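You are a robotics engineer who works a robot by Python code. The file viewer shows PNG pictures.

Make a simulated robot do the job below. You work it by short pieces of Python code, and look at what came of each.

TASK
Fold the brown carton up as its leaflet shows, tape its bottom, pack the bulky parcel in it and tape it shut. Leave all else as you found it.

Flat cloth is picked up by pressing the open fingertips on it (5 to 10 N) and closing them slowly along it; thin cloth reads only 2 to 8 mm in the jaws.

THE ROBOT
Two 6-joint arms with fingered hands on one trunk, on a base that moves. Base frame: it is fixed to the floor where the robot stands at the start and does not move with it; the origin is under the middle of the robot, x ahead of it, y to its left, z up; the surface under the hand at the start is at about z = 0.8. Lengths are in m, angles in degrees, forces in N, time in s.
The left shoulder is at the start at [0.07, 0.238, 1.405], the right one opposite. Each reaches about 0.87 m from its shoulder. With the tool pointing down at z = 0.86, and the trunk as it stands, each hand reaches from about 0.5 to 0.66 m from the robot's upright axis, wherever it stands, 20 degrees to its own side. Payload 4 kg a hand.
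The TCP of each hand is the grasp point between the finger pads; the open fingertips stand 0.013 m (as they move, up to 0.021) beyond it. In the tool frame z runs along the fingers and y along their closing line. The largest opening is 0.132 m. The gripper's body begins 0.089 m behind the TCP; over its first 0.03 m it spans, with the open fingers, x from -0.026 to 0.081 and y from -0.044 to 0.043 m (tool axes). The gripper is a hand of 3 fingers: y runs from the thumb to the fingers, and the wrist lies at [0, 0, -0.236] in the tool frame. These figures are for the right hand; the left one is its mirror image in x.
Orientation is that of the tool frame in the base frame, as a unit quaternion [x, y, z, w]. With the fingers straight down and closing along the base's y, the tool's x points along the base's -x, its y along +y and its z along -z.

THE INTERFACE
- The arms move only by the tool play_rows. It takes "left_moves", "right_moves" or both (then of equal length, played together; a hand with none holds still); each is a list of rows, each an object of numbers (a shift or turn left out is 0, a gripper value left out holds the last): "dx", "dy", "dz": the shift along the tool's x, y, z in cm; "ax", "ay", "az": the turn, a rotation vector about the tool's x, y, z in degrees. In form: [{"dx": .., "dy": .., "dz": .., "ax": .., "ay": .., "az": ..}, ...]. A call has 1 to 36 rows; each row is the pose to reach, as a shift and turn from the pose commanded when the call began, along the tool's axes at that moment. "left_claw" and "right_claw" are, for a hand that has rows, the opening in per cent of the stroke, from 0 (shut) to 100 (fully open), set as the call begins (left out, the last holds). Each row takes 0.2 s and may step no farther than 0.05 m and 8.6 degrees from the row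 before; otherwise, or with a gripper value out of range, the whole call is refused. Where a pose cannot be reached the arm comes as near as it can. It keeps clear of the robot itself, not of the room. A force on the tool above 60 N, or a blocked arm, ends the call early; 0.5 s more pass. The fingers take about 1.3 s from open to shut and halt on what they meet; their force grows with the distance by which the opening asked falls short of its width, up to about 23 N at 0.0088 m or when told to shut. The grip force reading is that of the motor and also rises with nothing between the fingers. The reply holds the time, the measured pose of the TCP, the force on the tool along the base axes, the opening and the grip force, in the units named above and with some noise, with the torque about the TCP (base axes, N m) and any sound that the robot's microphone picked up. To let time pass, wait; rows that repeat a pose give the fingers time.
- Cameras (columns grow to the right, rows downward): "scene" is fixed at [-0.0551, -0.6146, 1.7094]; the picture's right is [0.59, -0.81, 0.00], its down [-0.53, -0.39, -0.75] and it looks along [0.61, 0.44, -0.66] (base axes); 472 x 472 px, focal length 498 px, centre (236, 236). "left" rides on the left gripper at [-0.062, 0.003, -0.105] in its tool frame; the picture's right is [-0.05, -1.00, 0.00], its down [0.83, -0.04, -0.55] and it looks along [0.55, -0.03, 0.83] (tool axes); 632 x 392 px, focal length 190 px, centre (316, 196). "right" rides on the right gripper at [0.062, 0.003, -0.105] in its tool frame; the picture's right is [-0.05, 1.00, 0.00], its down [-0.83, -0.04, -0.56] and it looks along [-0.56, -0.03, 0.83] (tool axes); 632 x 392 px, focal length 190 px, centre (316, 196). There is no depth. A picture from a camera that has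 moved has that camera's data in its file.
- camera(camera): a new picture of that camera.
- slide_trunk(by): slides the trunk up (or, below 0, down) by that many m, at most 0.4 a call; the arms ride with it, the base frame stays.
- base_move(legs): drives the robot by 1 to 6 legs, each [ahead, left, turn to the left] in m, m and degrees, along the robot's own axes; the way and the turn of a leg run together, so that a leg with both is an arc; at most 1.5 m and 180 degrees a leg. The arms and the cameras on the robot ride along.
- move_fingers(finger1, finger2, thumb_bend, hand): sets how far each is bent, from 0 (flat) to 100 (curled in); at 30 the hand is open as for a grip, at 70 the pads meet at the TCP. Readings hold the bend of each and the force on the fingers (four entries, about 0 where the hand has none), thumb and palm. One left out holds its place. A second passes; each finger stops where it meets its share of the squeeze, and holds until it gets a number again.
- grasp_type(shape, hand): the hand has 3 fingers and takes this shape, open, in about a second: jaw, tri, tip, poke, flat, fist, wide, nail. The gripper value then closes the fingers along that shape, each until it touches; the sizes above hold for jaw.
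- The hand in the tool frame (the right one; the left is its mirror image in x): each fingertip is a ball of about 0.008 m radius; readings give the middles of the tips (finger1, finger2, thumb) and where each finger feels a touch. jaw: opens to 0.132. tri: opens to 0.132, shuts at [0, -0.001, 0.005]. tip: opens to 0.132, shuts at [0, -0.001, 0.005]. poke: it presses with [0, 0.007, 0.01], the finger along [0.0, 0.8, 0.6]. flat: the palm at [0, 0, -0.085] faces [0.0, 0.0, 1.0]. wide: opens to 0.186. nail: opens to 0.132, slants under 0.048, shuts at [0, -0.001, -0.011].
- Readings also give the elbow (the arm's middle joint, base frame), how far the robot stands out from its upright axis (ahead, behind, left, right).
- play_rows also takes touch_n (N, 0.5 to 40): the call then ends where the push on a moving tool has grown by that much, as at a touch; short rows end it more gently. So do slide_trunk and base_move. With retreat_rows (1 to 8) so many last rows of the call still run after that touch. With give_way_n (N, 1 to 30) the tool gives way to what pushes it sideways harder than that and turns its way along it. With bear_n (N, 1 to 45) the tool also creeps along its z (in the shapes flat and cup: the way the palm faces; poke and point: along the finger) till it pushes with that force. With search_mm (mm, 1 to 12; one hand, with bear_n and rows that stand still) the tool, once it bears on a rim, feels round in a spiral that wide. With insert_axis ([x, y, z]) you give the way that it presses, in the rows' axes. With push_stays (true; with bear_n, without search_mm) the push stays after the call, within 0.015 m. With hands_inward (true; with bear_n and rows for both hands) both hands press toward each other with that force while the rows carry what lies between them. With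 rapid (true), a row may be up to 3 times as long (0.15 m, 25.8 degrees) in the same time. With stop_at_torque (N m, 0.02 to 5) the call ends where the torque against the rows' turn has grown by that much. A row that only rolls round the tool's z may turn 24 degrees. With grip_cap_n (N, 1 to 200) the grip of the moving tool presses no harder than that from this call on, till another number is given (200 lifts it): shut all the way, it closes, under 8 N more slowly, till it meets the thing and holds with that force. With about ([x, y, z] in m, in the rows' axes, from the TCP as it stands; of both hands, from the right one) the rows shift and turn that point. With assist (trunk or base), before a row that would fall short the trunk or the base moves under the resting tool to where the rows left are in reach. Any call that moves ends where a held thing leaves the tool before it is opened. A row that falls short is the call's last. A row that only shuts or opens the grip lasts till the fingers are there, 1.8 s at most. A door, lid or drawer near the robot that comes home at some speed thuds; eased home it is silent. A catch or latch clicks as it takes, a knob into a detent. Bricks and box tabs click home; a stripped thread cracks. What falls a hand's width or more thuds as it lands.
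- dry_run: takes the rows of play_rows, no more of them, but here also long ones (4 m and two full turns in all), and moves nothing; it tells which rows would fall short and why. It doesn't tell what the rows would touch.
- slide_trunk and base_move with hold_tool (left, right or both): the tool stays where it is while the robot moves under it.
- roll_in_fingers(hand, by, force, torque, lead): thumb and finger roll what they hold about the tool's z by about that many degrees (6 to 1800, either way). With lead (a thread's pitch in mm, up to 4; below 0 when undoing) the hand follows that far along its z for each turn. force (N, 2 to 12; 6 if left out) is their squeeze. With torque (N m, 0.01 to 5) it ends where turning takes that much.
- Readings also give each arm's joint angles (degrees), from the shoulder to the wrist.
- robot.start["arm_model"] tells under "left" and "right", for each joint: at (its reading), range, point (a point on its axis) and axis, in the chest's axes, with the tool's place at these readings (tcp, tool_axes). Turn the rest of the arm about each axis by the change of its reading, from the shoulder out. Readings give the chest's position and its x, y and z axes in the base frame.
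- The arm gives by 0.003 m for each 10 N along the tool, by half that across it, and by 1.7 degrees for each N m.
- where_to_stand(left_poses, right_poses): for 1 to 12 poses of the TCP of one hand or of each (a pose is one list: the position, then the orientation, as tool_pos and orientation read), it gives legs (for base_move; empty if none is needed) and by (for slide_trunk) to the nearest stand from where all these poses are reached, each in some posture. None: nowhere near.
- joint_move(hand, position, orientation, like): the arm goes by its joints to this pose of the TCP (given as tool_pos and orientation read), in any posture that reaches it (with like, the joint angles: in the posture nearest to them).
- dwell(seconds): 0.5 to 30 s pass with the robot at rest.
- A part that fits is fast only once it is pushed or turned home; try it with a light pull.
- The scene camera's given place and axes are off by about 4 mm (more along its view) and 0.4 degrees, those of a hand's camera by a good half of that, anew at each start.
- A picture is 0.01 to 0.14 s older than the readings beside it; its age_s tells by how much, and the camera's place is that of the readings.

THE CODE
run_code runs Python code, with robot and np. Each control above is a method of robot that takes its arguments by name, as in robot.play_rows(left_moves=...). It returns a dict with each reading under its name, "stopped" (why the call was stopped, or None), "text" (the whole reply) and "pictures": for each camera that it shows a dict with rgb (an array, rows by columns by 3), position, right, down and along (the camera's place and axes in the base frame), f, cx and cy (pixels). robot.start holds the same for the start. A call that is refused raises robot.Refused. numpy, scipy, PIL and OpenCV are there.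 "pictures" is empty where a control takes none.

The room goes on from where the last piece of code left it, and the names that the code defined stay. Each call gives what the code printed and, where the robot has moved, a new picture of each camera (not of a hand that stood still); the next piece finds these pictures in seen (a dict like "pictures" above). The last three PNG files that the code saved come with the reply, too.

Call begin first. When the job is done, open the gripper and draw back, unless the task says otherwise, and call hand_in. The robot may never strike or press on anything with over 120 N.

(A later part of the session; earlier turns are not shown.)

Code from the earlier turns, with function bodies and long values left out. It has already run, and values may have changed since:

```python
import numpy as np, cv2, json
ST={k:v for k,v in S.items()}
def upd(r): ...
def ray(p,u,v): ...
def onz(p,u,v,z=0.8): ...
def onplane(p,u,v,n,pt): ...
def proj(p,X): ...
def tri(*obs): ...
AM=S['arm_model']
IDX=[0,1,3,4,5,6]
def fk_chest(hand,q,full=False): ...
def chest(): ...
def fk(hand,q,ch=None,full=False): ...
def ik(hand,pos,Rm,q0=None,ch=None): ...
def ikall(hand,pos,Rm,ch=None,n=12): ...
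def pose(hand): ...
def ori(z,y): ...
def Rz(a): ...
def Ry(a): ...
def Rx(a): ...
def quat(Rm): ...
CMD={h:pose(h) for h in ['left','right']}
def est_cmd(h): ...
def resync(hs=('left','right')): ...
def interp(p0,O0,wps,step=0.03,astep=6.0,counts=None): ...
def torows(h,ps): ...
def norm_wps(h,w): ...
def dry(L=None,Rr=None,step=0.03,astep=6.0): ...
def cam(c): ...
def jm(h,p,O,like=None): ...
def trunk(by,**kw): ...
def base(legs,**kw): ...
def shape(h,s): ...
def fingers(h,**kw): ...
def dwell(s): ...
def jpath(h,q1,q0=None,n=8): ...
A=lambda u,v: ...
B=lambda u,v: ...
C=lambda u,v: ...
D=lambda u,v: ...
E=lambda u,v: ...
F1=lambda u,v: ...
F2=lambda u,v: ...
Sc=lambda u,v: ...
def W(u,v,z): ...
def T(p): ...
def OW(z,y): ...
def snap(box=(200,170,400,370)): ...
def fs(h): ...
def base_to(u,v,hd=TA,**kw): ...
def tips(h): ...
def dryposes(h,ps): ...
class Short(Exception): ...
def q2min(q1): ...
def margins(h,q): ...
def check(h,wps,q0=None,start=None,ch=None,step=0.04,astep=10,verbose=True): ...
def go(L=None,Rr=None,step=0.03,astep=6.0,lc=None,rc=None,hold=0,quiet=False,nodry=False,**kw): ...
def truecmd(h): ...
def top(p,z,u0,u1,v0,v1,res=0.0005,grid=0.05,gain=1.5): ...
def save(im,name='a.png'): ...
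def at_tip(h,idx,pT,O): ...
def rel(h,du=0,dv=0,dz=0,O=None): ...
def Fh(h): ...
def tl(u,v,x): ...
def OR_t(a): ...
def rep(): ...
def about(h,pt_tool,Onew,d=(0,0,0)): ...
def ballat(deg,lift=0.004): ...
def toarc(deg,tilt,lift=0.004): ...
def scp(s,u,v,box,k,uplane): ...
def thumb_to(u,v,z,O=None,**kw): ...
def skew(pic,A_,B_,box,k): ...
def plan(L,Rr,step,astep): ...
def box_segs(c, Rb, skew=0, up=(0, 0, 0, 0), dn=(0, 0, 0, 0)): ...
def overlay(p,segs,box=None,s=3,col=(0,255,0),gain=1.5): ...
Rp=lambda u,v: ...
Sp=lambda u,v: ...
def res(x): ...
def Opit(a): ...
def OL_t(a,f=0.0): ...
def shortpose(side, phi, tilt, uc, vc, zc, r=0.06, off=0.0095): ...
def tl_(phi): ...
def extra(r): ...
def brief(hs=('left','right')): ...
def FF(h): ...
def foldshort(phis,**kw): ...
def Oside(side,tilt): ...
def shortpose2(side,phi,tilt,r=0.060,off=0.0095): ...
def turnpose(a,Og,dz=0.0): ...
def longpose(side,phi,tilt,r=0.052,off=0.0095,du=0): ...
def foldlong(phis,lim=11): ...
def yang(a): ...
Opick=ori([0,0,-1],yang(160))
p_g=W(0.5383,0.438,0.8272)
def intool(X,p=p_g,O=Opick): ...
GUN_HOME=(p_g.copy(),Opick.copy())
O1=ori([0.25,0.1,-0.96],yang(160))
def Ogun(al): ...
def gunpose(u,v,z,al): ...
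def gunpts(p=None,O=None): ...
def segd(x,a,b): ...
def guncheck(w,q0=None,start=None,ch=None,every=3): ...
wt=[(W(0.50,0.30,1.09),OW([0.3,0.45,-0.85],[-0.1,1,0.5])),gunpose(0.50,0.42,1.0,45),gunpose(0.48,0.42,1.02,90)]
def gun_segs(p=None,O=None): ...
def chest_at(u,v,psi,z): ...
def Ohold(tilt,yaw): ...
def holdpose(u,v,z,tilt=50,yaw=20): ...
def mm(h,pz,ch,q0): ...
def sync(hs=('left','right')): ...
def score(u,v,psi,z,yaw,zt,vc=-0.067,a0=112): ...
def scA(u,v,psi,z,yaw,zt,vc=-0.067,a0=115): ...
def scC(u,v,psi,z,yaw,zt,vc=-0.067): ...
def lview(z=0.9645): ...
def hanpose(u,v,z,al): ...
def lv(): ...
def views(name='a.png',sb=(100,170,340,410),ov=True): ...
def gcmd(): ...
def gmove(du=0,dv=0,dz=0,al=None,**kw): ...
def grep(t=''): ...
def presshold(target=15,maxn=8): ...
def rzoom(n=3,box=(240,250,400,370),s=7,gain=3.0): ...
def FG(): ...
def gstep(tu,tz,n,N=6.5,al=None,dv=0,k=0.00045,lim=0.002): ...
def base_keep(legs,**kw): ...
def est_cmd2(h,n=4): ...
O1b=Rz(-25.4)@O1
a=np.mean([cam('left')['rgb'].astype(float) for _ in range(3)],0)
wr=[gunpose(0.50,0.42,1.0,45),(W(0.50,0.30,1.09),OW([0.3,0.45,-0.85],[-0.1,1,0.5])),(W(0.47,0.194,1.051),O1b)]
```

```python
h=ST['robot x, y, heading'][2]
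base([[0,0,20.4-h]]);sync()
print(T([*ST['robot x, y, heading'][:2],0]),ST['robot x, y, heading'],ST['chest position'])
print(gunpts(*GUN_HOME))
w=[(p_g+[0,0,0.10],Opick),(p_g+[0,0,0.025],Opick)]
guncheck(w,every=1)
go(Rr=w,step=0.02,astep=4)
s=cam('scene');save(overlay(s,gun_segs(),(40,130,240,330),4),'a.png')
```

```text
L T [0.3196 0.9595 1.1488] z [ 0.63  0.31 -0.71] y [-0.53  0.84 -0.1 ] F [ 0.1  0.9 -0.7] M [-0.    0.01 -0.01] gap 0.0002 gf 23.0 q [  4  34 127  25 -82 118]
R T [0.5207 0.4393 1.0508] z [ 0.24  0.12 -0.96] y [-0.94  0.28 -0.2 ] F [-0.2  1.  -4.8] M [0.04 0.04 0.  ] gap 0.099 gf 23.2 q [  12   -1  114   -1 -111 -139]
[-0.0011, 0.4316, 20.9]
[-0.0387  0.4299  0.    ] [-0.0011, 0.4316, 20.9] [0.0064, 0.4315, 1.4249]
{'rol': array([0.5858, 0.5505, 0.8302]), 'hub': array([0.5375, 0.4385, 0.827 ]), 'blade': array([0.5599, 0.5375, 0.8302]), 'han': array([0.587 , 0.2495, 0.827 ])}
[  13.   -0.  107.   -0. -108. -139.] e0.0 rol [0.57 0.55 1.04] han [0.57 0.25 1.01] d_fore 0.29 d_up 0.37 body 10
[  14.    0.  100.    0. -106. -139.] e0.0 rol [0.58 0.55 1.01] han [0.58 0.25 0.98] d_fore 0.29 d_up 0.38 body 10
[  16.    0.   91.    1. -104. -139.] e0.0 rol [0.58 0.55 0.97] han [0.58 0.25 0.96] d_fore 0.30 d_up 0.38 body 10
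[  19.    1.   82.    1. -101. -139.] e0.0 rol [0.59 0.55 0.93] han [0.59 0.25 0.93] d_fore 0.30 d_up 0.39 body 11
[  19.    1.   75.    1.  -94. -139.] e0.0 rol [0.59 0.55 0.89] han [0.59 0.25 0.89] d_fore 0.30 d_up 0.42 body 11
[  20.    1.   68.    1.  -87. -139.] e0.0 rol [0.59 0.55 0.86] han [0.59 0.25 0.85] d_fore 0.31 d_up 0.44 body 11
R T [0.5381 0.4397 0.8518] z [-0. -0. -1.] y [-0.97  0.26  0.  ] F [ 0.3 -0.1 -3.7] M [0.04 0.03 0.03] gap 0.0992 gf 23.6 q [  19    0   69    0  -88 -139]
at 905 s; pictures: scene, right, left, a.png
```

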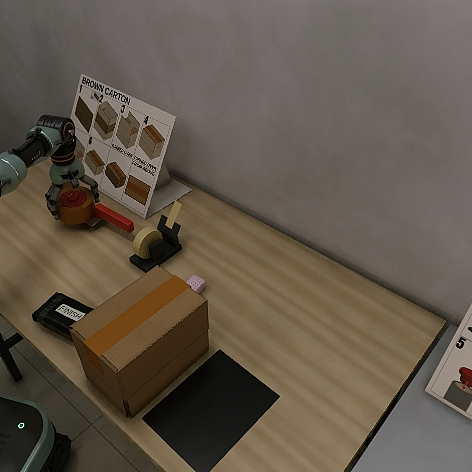

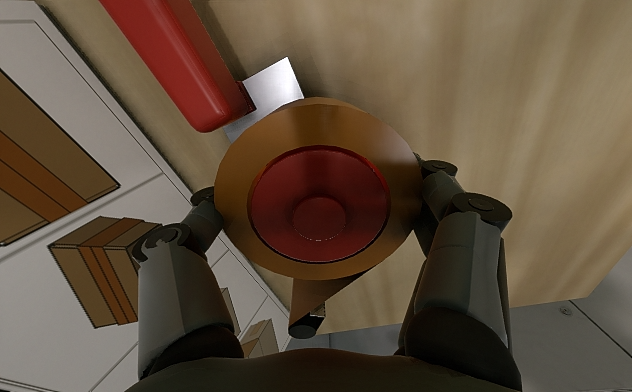

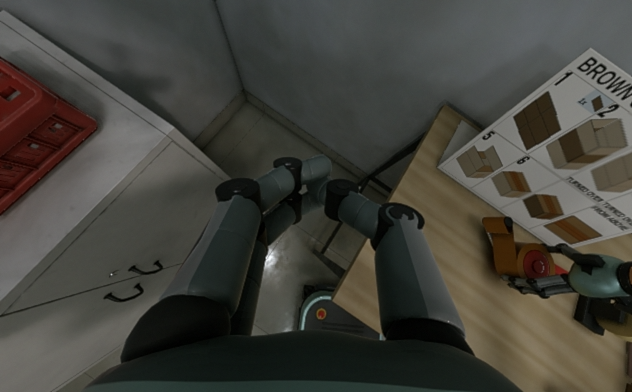

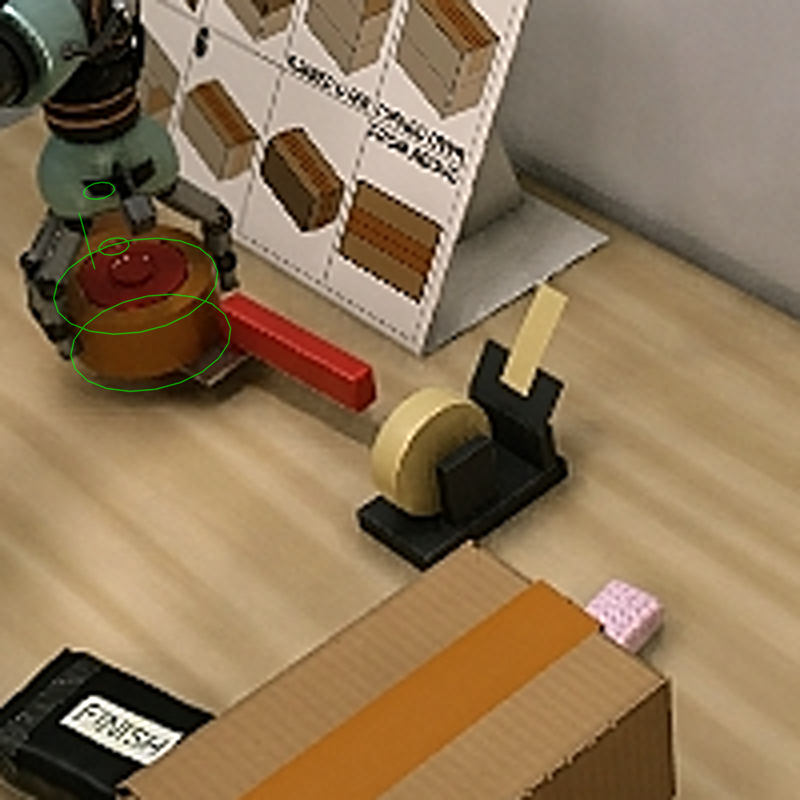

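```python
go(Rr=(p_g+[0,0,0.006],Opick),step=0.006,hold=2,quiet=True);print(Fh('right'))
for k in range(8):
    go(Rr=rel('right',0,0,-0.0015),hold=3,quiet=True);print(T(pose('right')[0]),Fh('right').round(1),ST['right_moment'])
    if Fh('right')[2]>-0.5:break
go(Rr=rel('right'),rc=100,hold=8);fs('right')
```

```text
[-0.1083  0.0909 -4.3   ]
[0.5394 0.4379 0.8306] [-0.5 -0.  -4.1] [-0.01, 0.01, 0.02]
[0.5397 0.4401 0.8303] [-0.8 -0.3 -3.8] [-0.02, 0.04, -0.01]
[0.5403 0.439  0.8292] [ 0.6 -0.  -4. ] [-0.05, 0.06, 0.05]
[0.5407 0.4393 0.8294] [-0.5 -1.2  2.4] [-0.01, 0.14, 0.01]
R T [0.5403 0.4393 0.8298] z [-0. -0. -1.] y [-0.97  0.26  0.  ] F [ 0.8  0.8 -0.2] M [-0.03  0.03  0.01] gap 0.131 gf 0.0 q [  20    0   63    0  -83 -139]
right jaw tips [[0.0115, 0.0735, 0.0058], [-0.0116, 0.0731, 0.0051], [-0.0001, -0.0751, 0.0042]] bend [30.0, 30.0, 30.0] ff [0.0, 0.0, 0.1, 0.0, 0.0, 0.1] gap 0.131
at 914 s; pictures: scene, right
```

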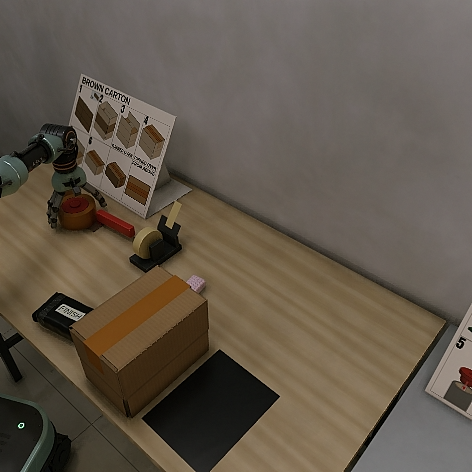

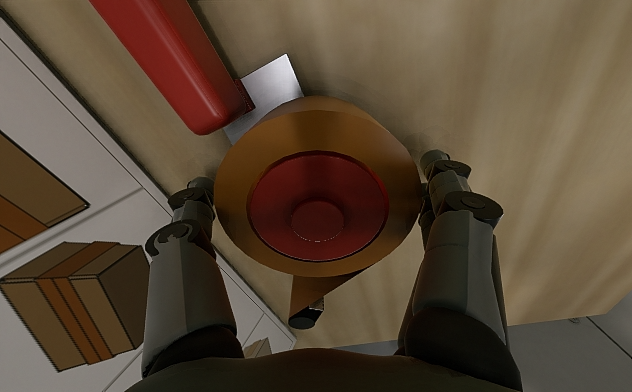

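```python
sync();GUN_PUT=pose('right');gunview=cam('right')
go(Rr=[rel('right',0,0,0.10),(W(0.52,0.44,1.05),O1)],step=0.02)
h=ST['robot x, y, heading'][2]
base([[0,0,-5-h]]);sync()
s=cam('scene');s0=robot.start['pictures']['scene']
save(np.hstack([overlay(s0,[],(20,150,240,370),4),overlay(s,[],(20,150,240,370),4)]),'a.png')
```

```text
R T [0.521  0.4366 1.0473] z [ 0.24  0.12 -0.96] y [-0.94  0.29 -0.2 ] F [-0.5  0.1 -1. ] M [0. 0. 0.] gap 0.131 gf 0.1 q [  11    0  114    0 -110 -138]
L T [0.5133 0.757  1.1496] z [ 0.7   0.01 -0.71] y [-0.11  0.99 -0.1 ] F [-0.9 -0.4 -0.5] M [-0.04  0.03 -0.03] gap 0.0002 gf 22.2 q [  4  33 127  25 -82 118]
R T [0.4701 0.1972 1.0471] z [ 0.27  0.01 -0.96] y [-0.72  0.66 -0.2 ] F [ 0.   0.8 -1. ] M [ 0.04 -0.02  0.  ] gap 0.131 gf 0.1 q [  11    0  114    0 -110 -138]
[0.0049, 0.4305, -4.6]
at 920 s; pictures: scene, right, left, a.png
```

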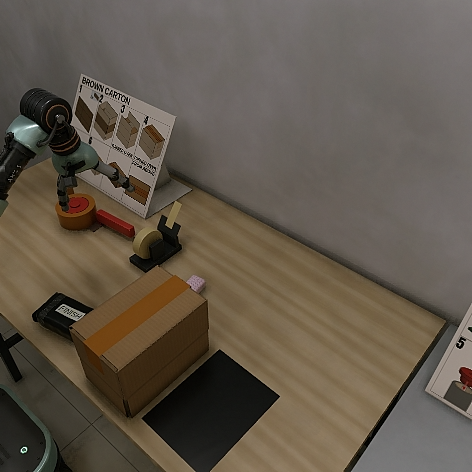

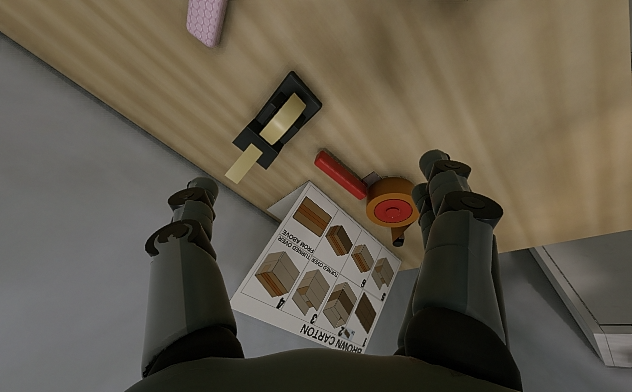

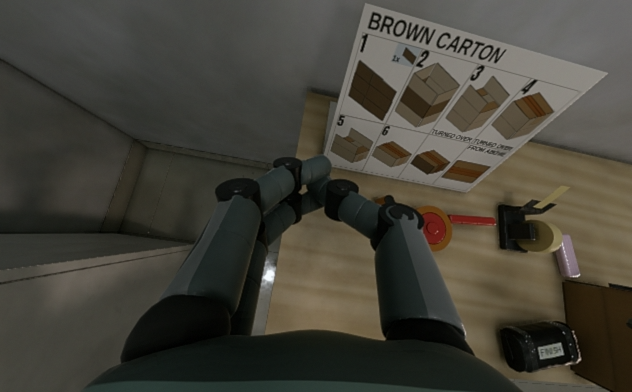

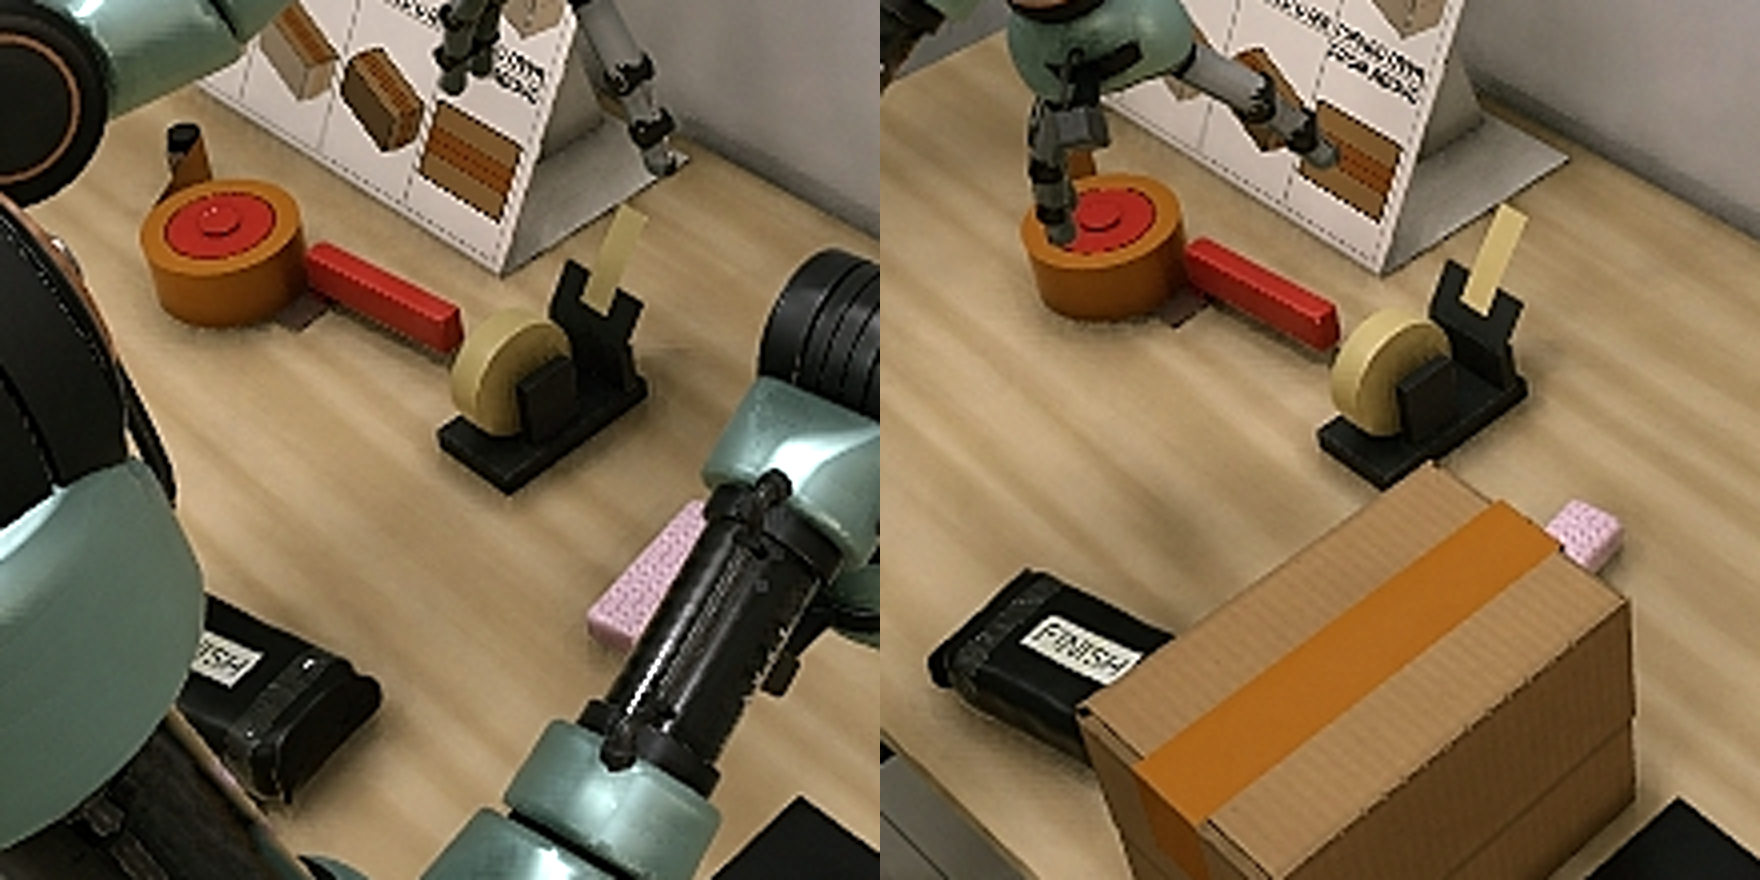

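```python
def bT(): return T([*ST['robot x, y, heading'][:2],0])[:2]
ur,vr=bT()
wR=[(W(ur+0.53,vr-0.27,1.10),OW([0.5,0,-0.85],[-0.3,1,0])),(W(ur+0.55,vr-0.32,1.15),OW([0.7,0,-0.7],[0,1,0.2]))]
check('right',wR)
go(Rr=wR,step=0.03)
base_to(-0.2,0.43);base_to(-0.2,-0.09);sync()
s=cam('scene');l=cam('left');print(T(l['position']))
save(np.hstack([top(s,0.835,0.2,0.45,0.0,0.27),top(l,0.835,0.2,0.45,0.0,0.27)]),'a.png')
```

```text
right end q [  5.  33. 126.  24. -82. -63.] err 0.00 jump 12 min|q6| 82 {'body': 13, 'q6': 7}
R T [0.5177 0.1093 1.1488] z [ 0.7   0.   -0.71] y [0.1  0.99 0.1 ] F [ 0.6  0.5 -0.1] M [-0.01 -0.04  0.02] gap 0.131 gf 0.0 q [  4  32 127  24 -82 -63]
L T [0.3446 0.757  1.1492] z [ 0.71  0.01 -0.71] y [-0.11  0.99 -0.1 ] F [ 0.2 -0.4 -0.3] M [0.01 0.   0.02] gap 0.0002 gf 23.1 q [  4  33 126  25 -82 118]
R T [0.3487 0.11   1.1482] z [ 0.71  0.   -0.71] y [0.09 0.99 0.1 ] F [-0.7 -0.1  0. ] M [-0.    0.04  0.  ] gap 0.131 gf 0.0 q [  4  32 127  24 -82 -63]
[-0.1618, 0.4444, -4.7]
base T [-0.1999  0.4286  0.    ]
L T [0.3456 0.2493 1.1486] z [ 0.71  0.01 -0.71] y [-0.12  0.99 -0.1 ] F [-0.1  0.1  1. ] M [-0.04 -0.    0.01] gap 0.0002 gf 23.2 q [  4  33 127  25 -82 118]
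R T [ 0.3548 -0.3962  1.149 ] z [ 0.71  0.01 -0.71] y [0.09 0.99 0.1 ] F [0.3 0.2 0.1] M [-0.01  0.02 -0.02] gap 0.131 gf 0.0 q [  4  32 127  24 -82 -63]
[-0.2057, -0.0673, -4.4]
base T [-0.1991 -0.085   0.    ]
[0.3145 0.2586 1.2656]
at 929 s; pictures: scene, right, left, a.png
```

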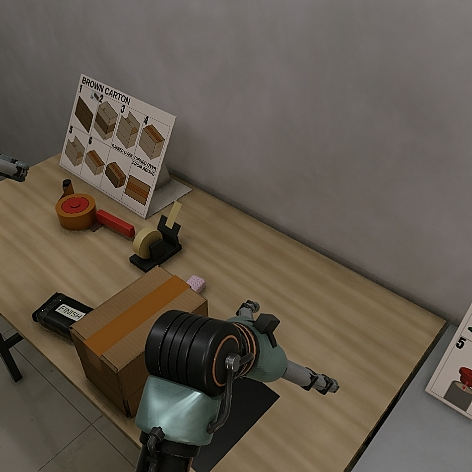

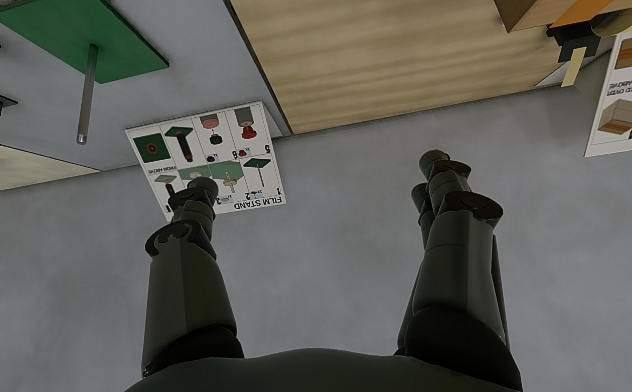

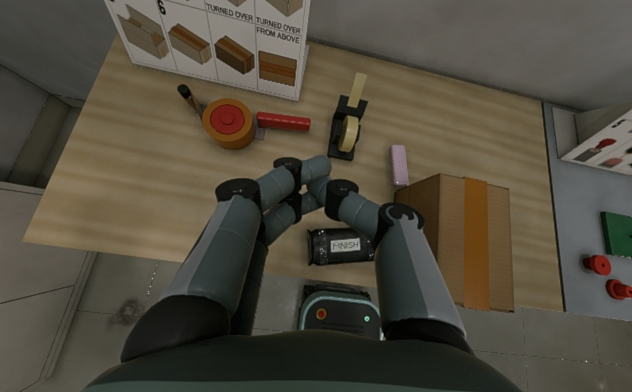

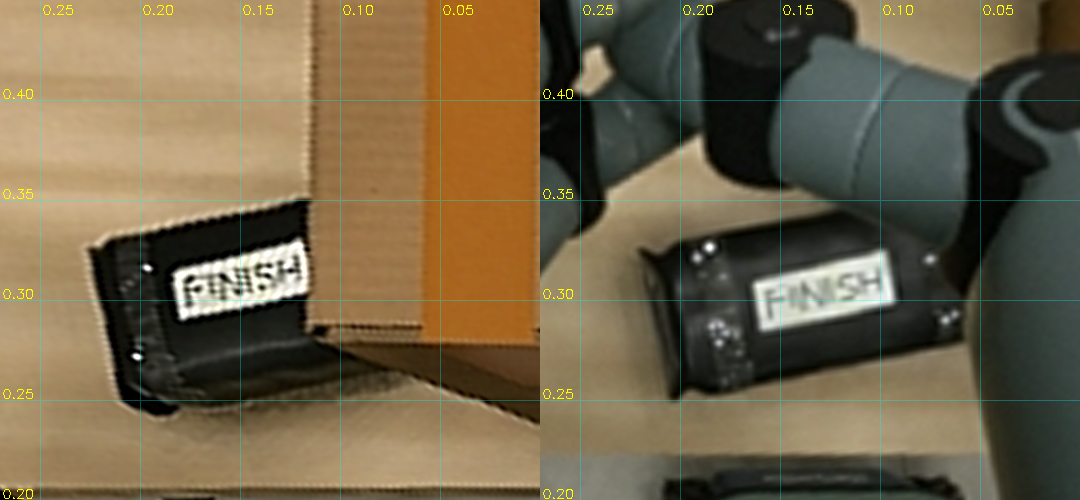

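```python
def OV(deg): return OW([0,0,-1],[np.cos(np.radians(deg)),np.sin(np.radians(deg)),0])
w=[(W(0.32,0.19,1.08),OW([0.35,0,-0.93],[-0.6,0.8,0])),(W(0.31,0.135,0.985),OV(191))]
check('left',w+[(W(0.31,0.128,0.825),OV(191))])
go(L=w,lc=100,step=0.025,hold=3)
l1=cam('left')
save(np.hstack([top(l1,0.845,0.2,0.45,0.0,0.27),top(l1,0.822,0.2,0.45,0.0,0.27)]),'a.png')
```

```text
left end q [ 25.   3.  52.  11. -77. 172.] err 9.87 jump 14 min|q6| 77 {'body': -1, 'q6': 2, 'q7': 0}
Traceback (most recent call last):
  File "code142", line 4, in <module>
    go(L=w,lc=100,step=0.025,hold=3)
    ~~^^^^^^^^^^^^^^^^^^^^^^^^^^^^^^
  File "code24", line 22, in go
    if 'fall short' in t: raise Short('%d rows: '%len(idx)+' | '.join(l for l in t.split('\n') if 'fall short' in l))
                          ^^^^^^^^^^^^^^^^^^^^^^^^^^^^^^^^^^^^^^^^^^^^^^^^^^^^^^^^^^^^^^^^^^^^^^^^^^^^^^^^^^^^^^^^^^^
Short: 21 rows: left hand would fall short: row 16, 17, 18, 19, 20, 21 (row 16: joint 6 at its end (1 is at the shoulder); short by 0.005 m and 5.0 degrees; another posture of the arm reaches the last pose; with assist the robot looks for a place from which the rows are in reach)
at 929 s; pictures: scene
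```

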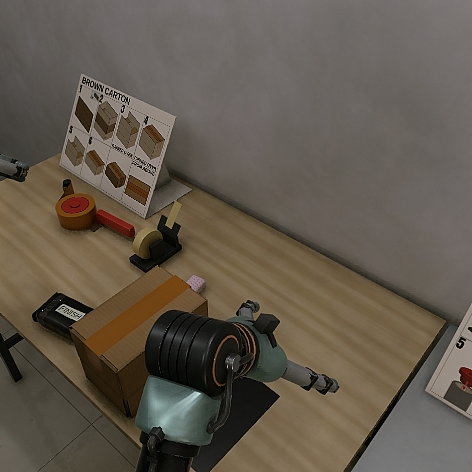

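```python
w=[(W(0.32,0.19,1.08),OW([0.35,0,-0.93],[0.6,0.8,0])),(W(0.31,0.135,0.975),OV(11))]
check('left',w+[(W(0.31,0.128,0.825),OV(11))])
go(L=w,lc=100,step=0.025,hold=3)
l1=cam('left')
save(np.hstack([top(l1,0.845,0.2,0.45,0.0,0.27),top(l1,0.822,0.2,0.45,0.0,0.27)]),'a.png')
```

```text
left end q [ 20.  -4.  63.  -4. -82.  12.] err 0.00 jump 13 min|q6| 82 {'body': 5, 'q6': 4}
L T [0.3096 0.134  0.9747] z [ 0.  0. -1.] y [0.98 0.19 0.  ] F [0.4 0.  0.5] M [ 0.01  0.05 -0.01] gap 0.1317 gf 0.1 q [  19   -4   91   -4 -110   10]
at 934 s; pictures: scene, left, a.png
```

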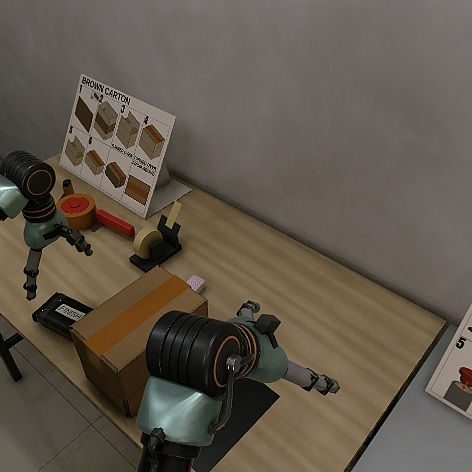

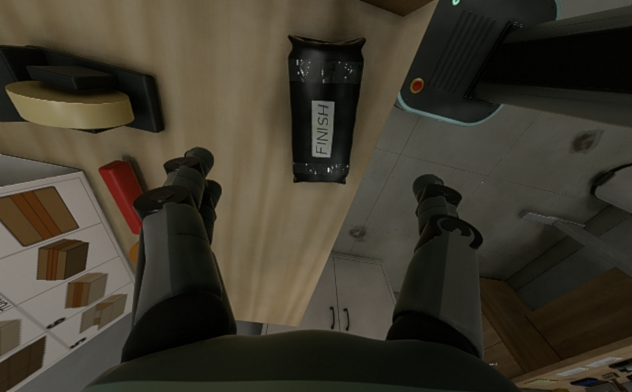

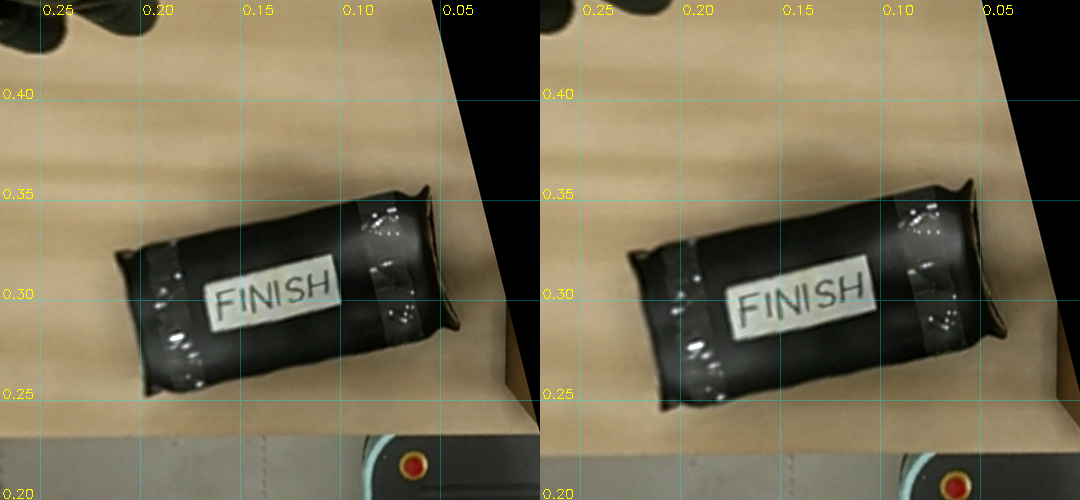

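```python
PARC0=(0.303,0.133,11.5)
go(L=[(W(0.303,0.133,0.90),OV(11.5))],step=0.02,lc=85,quiet=True)
go(L=[(W(0.303,0.133,0.828),OV(11.5))],step=0.01,touch_n=5)
go(L=rel('left'),lc=0,hold=12,grip_cap_n=15);fs('left');print(tips('left'))
```

```text
L T [0.3018 0.1326 0.8276] z [ 0. -0. -1.] y [0.98 0.2  0.  ] F [ 0.7 -0.6 -0.6] M [ 0.01  0.   -0.01] gap 0.11 gf 0.1 q [ 17  -3  67  -3 -84  12]
L T [0.3017 0.1325 0.8278] z [ 0. -0. -1.] y [0.98 0.2  0.  ] F [ 1.  -0.4 -0.2] M [-0.01  0.03  0.03] gap 0.0744 gf 14.7 q [ 17  -3  67  -3 -84  12]
left jaw tips [[-0.0116, 0.0442, 0.005], [0.0129, 0.0446, 0.0048], [-0.0004, -0.0477, 0.0046]] bend [48.0, 48.0, 47.0] ff [6.7, 7.5, 0.0, 0.0, 14.6, 0.1] gap 0.0744
[[0.3473 0.1299 0.8229]
 [0.3428 0.154  0.823 ]
 [0.255  0.1226 0.8231]]
at 943 s; pictures: scene, left
```

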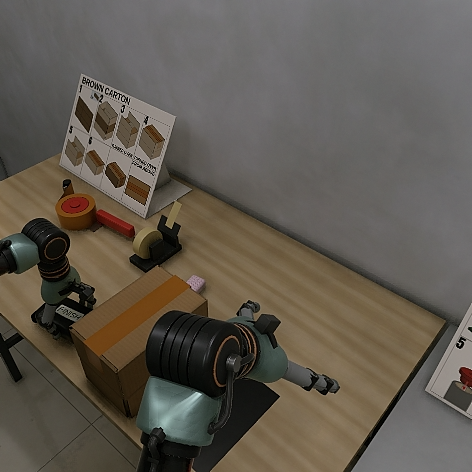

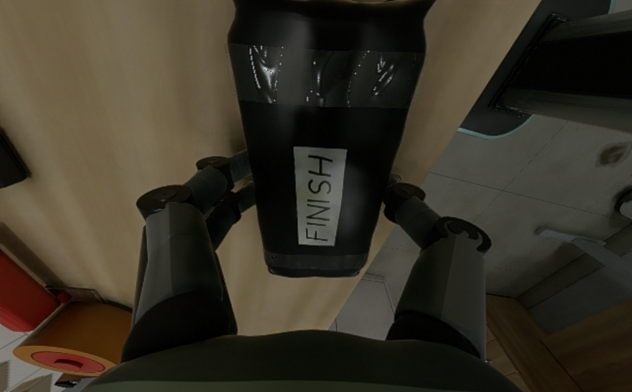

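```python
go(L=rel('left',0,0,0.02),step=0.005,hold=2,quiet=True);dwell(1.5);print(Fh('left'),ST['left_moment']);fs('left')
w=[rel('left',0,0.01,0.10),(W(0.31,0.23,0.97),OV(5))]
check('left',w)
go(L=w,step=0.015);fs('left')
```

```text
[ 0.2466  0.6239 -2.7   ] [0.04, -0.01, -0.02]
left jaw tips [[-0.0116, 0.0442, 0.005], [0.0129, 0.0446, 0.0048], [-0.0004, -0.0477, 0.0046]] bend [48.0, 48.0, 47.0] ff [7.0, 7.5, 0.1, 0.0, 14.7, 0.0] gap 0.0744
left end q [  20.   11.   88.   11. -108.    4.] err 0.00 jump 6 min|q6| 94 {'body': 6, 'q6': 7}
L T [0.3074 0.2316 0.9715] z [-0.  0. -1.] y [ 1.    0.09 -0.  ] F [-0.7  0.4 -1.9] M [ 0.02 -0.02  0.  ] gap 0.0744 gf 14.9 q [  19   12   89   12 -108    4]
left jaw tips [[-0.0116, 0.0442, 0.005], [0.0129, 0.0446, 0.0048], [-0.0004, -0.0477, 0.0046]] bend [48.0, 48.0, 47.0] ff [6.7, 7.3, 0.0, 0.0, 14.4, 0.0] gap 0.0744
at 949 s; pictures: scene, left
```

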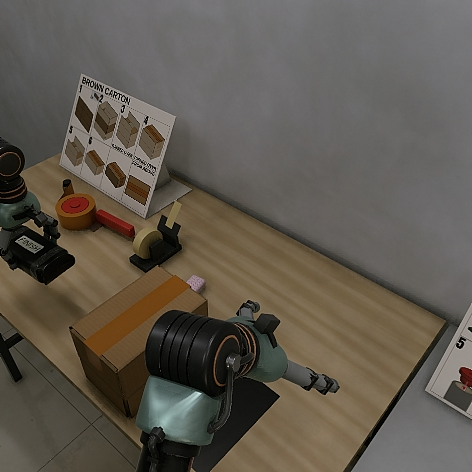

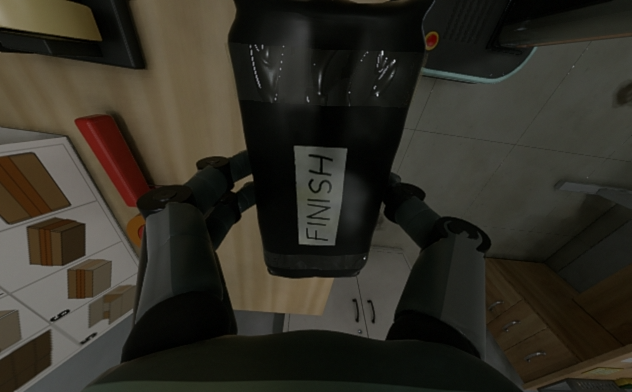

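```python
print(IDX,AM['right']['range'])
tf=np.radians(11)
OA=OW([np.cos(tf),0,np.sin(tf)],[0,1,0])
OB=OW([0,np.cos(tf),-np.sin(tf)],[1,0,0])
pA=W(0.292,-0.0677,0.912)
for u,v,psi,z in [(-0.35,0.17,0,1.27),(-0.35,0.30,0,1.27),(-0.30,0.35,0,1.27),(-0.30,0.25,-20,1.27),(-0.25,0.35,-30,1.27),(-0.2,0.38,-40,1.27),(-0.15,0.42,-50,1.27)]:
    ch=chest_at(u,v,psi,z)
    for q5,q6,q7 in [(0,40,-90),(140,-50,-130),(140,-50,130),(-40,50,-50),(100,-60,-160)]:
        q0=np.array(ST['right_joint angles'],float);q0[IDX]=[10,0,90,q5,q6,q7]
        q,e=ik('right',pA,OA,q0,ch)
        if e<0.1: print(u,v,psi,q[IDX].round(0),{k:int(x) for k,x in margins('right',q).items() if x<20})
```

```text
[0, 1, 3, 4, 5, 6] [[-66.0, 170.0], [-23.0, 147.0], [0.0, 0.0], [2.0, 144.0], [-164.0, 164.0], [-115.0, 115.0], [-172.0, 172.0]]
-0.35 0.17 0 [  1.   0.  79.   0.  21. -90.] {'body': 9}
-0.35 0.17 0 [  1.   0.  79.   0.  21. -90.] {'body': 9}
-0.35 0.17 0 [  1.   0.  79.   0.  21. -90.] {'body': 9}
-0.35 0.17 0 [  1.   0.  79.   0.  21. -90.] {'body': 9}
-0.35 0.3 0 [  2.  17.  74.   6.  25. -79.] {}
-0.35 0.3 0 [  2.  17.  74.   6.  25. -79.] {}
-0.35 0.3 0 [  2.  17.  74.   6.  25. -79.] {}
-0.35 0.3 0 [  2.  17.  74.   6.  25. -79.] {}
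-0.3 0.35 0 [ -7.  26.  79.  17.  28. -80.] {}
-0.3 0.35 0 [ -7.  26.  79.  17.  28. -80.] {}
-0.3 0.35 0 [ -7.  26.  79.  17.  28. -80.] {}
-0.3 0.35 0 [ -7.  26.  79.  17.  28. -80.] {}
-0.3 0.25 -20 [  8.  -8.  70. -45.  29. -53.] {'body': 2}
-0.3 0.25 -20 [  8.  -8.  70. 135. -29. 127.] {'body': 2}
-0.3 0.25 -20 [  8.  -8.  70. -45.  29. -53.] {'body': 2}
-0.25 0.35 -30 [ 14.  -4.  63. -54.  37. -40.] {'body': 6}
-0.25 0.35 -30 [ 14.  -4.  63. 126. -37. 140.] {'body': 6}
-0.25 0.35 -30 [ 14.  -4.  63. -54.  37. -40.] {'body': 6}
-0.2 0.38 -40 [ 16.  -7.  59. -64.  44. -34.] {'body': 3}
-0.2 0.38 -40 [ 16.  -7.  59. 117. -44. 146.] {'body': 3}
-0.2 0.38 -40 [ 16.  -7.  59. -64.  44. -34.] {'body': 3}
-0.15 0.42 -50 [ 22.  -9.  50. -69.  52. -33.] {'body': 1}
-0.15 0.42 -50 [ 22.  -9.  50. 111. -52. 147.] {'body': 1}
-0.15 0.42 -50 [ 22.  -9.  50. -69.  52. -33.] {'body': 1}
at 949 s; pictures: none, as the robot has not moved
```

```python
ur,vr=bT()
wL=[(W(ur+0.54,vr+0.39,1.13),OW([0.5,0.15,-0.85],[1,0,0.5]))]
check('left',wL)
# right: park -> B-like at current base (high)
wR=[(W(ur+0.52,vr-0.15,1.15),OW([0.5,0.6,-0.6],[0.8,0.5,0.6])),(W(ur+0.55,vr-0.08,1.17),OW([0.75,0.66,0],[0.66,-0.75,0]))]
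q,_=check('right',wR)
def rollz(O,a): return O@Rz(a)
for st in [(-0.27,0.36,-28,1.27),(-0.27,0.38,-30,1.27),(-0.27,0.38,-30,1.30),(-0.25,0.40,-35,1.28)]:
    ch=chest_at(*st);print(st)
    q0=np.zeros(7);q0[IDX]=[14,-4,63,126,-37,140]
    qa,e=ik('right',pA,OA,q0,ch);print(qa[IDX].round(0),e)
    check('right',[(pA-W(0.10,0,-0.02),OA)],qa,(pA,OA),ch)
    p2=W(0.27,-0.068,1.0)
    OH=OW([1,0,0],[0,1,0])
    q,_=check('right',[(pA+[0,0,0.05],OA),(p2,OA),(p2,rollz(OA,-90)),(p2,rollz(OA,-180))],qa,(pA,OA),ch)
```

```text
left end q [ 14.  32. 116.  23. -98.  12.] err 0.00 jump 7 min|q6| 98 {'q6': 7}
right end q [ -7.   1. 115.  71. -43.  26.] err 0.00 jump 7 min|q6| 43 {'body': 10}
(-0.27, 0.36, -28, 1.27)
[ 17.  -2.  58. 130. -37. 137.] 2.1373486881452115e-14
right end q [ -1.   5.  85. 126. -33. 150.] err 0.00 jump 10 min|q6| 33 {'body': 10}
right end q [ 10.  -1.  84. 105. -28. -11.] err 0.00 jump 10 min|q6| 28 {'body': 8, 'q7': 3}
(-0.27, 0.38, -30, 1.27)
[ 21.  -2.  52. 130. -40. 137.] 5.929810315718613e-13
right end q [  2.   5.  81. 125. -35. 151.] err 0.00 jump 11 min|q6| 35 {'body': 10}
right end q [ 13.  -0.  80. 106. -31. -12.] err 0.00 jump 10 min|q6| 31 {'body': 8, 'q7': 4}
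(-0.27, 0.38, -30, 1.3)
[ 25.  -1.  40. 137. -45. 128.] 8.469852748918691e-14
right end q [  4.   5.  74. 131. -39. 144.] err 0.00 jump 14 min|q6| 39 {'body': 10}
right end q [ 14.  -0.  74. 114. -33. -22.] err 0.00 jump 10 min|q6| 33 {'body': 8, 'q7': 14}
(-0.25, 0.4, -35, 1.28)
[ 26.  -3.  43. 129. -45. 135.] 6.459771770632022e-12
right end q [  6.   3.  75. 122. -41. 152.] err 0.00 jump 14 min|q6| 41 {'body': 8}
right end q [ 16.  -2.  74. 106. -36. -15.] err 0.00 jump 10 min|q6| 36 {'body': 6, 'q7': 6}
at 949 s; pictures: none, as the robot has not moved
```

```python
go(L=wL,step=0.02)
base_to(-0.27,0.38);base([[0,0,-35-ST['robot x, y, heading'][2]]]);sync()
print(bT(),ST['robot x, y, heading'])
pP=W(0.185,-0.068,0.92+0.135)
w=[(W(0.13,-0.06,1.12),OW([0.6,0.3,-0.6],[0.9,0.0,0.9])),(pP,rollz(OA,-180)),(pP,rollz(OA,-90)),(pP,OA)]
q=np.array(ST['right_joint angles'],float);st=CMD['right']
for x in w:
    q,_=check('right',[x],q,st);st=x
```

```text
L T [0.3407 0.3043 1.1316] z [ 0.5   0.15 -0.85] y [ 0.86 -0.01  0.51] F [ 0.7  0.5 -3.5] M [ 0.02 -0.01  0.  ] gap 0.0743 gf 15.0 q [ 13  33 118  23 -98  12]
L T [0.269  0.7751 1.1312] z [ 0.5   0.15 -0.85] y [ 0.86 -0.01  0.51] F [-0.4 -0.4 -2.3] M [ 0.03  0.04 -0.05] gap 0.0743 gf 14.9 q [ 13  33 118  23 -98  12]
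R T [0.2837 0.0708 1.1484] z [ 0.71  0.01 -0.71] y [0.09 0.99 0.1 ] F [ 0.1 -0.8 -0.2] M [ 0.03 -0.03  0.  ] gap 0.131 gf 0.1 q [  4  32 127  24 -82 -63]
[-0.2371, 0.4062, -4.2]
base T [-0.2716  0.384   0.    ]
L T [0.391  0.4568 1.1307] z [ 0.51 -0.11 -0.85] y [ 0.75 -0.44  0.5 ] F [-0.9  0.3 -3.7] M [ 0.   -0.01  0.  ] gap 0.0739 gf 15.5 q [ 13  33 118  23 -98  12]
R T [ 0.0562 -0.1609  1.148 ] z [ 0.62 -0.34 -0.71] y [0.57 0.82 0.1 ] F [-0.9 -1.2  0.3] M [ 0.03  0.   -0.01] gap 0.131 gf 0.0 q [  4  32 127  24 -82 -63]
[-0.2378, 0.4079, -34.0]
[-0.2724  0.3855] [-0.2378, 0.4078, -33.9]
right end q [ 15.  23. 105.  60. -84. -23.] err 0.00 jump 6 min|q6| 84 {}
right end q [  3.   7.  74. 134. -39. -37.] err 0.00 jump 9 min|q6| 39 {}
right end q [  3.   7.  74. 134. -39.  53.] err 0.00 jump 10 min|q6| 39 {}
right end q [  3.   7.  74. 134. -39. 143.] err 0.00 jump 10 min|q6| 39 {}
at 958 s; pictures: scene, right, left
```

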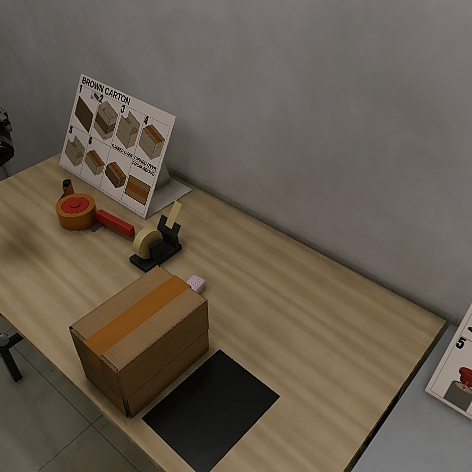

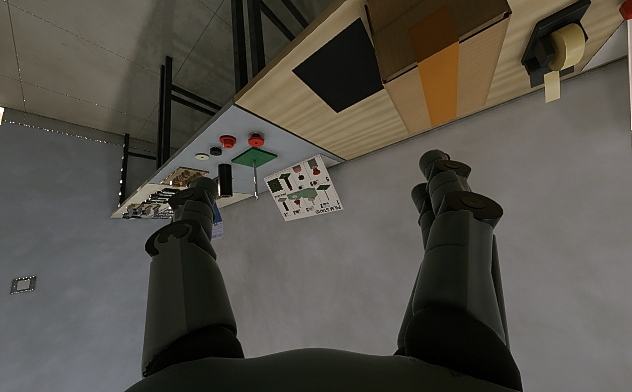

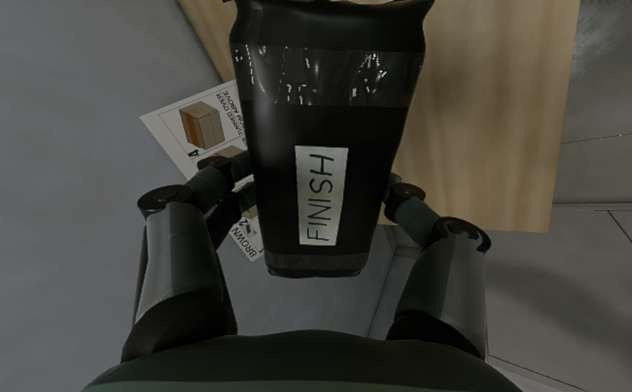

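```python
go(Rr=w[:2],step=0.025)
r1=cam('right')
go(Rr=w[2:],astep=8)
shape('right','wide');dwell(1.0);fs('right')
trunk(-0.135);sync()
s=cam('scene');r2=cam('right')
sg,P_=box_segs((0.3525,-0.069,0.9175),Rz(-1.1),up=(90,90,90,90),dn=(0,0,0,0))
save(np.hstack([overlay(s,sg,(40,240,240,440),3.9)[:780],overlay(r1,sg,(180,0,460,260),3)[:780]]),'a.png')
save(overlay(r2,sg,None,2),'b.png')
```

```text
R T [ 0.185  -0.0692  1.0544] z [ 0.98 -0.    0.19] y [-0. -1. -0.] F [ 0.2  0.2 -0.1] M [ 0.02 -0.02 -0.03] gap 0.131 gf 0.2 q [  2   7  76 134 -38 -37]
R T [ 0.1845 -0.0689  1.0561] z [ 0.98 -0.    0.19] y [0. 1. 0.] F [0.2 0.  0.2] M [-0.03  0.01 -0.02] gap 0.131 gf 0.0 q [  2   7  76 134 -38 144]
right wide tips [[0.0115, 0.1019, -0.013], [-0.0125, 0.1021, -0.012], [-0.0002, -0.102, -0.0159]] bend [2.0, 2.0, 0.0] ff [0.0, 0.0, 0.1, 0.0, 0.1, 0.0] gap 0.1856
L T [0.3906 0.4557 0.9976] z [ 0.51 -0.11 -0.85] y [ 0.74 -0.44  0.51] F [-0.3  0.1 -3. ] M [ 0.02 -0.04 -0.01] gap 0.0739 gf 14.7 q [ 13  33 118  23 -98  12]
R T [ 0.1846 -0.0694  0.9216] z [0.98 0.   0.19] y [-0.  1.  0.] F [0.1 0.4 0.5] M [0.01 0.   0.  ] gap 0.1856 gf 0.0 q [  2   7  76 133 -38 144]
[-0.2327, 0.4062, 1.2894]
at 974 s; pictures: scene, right, left, a.png, b.png
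```

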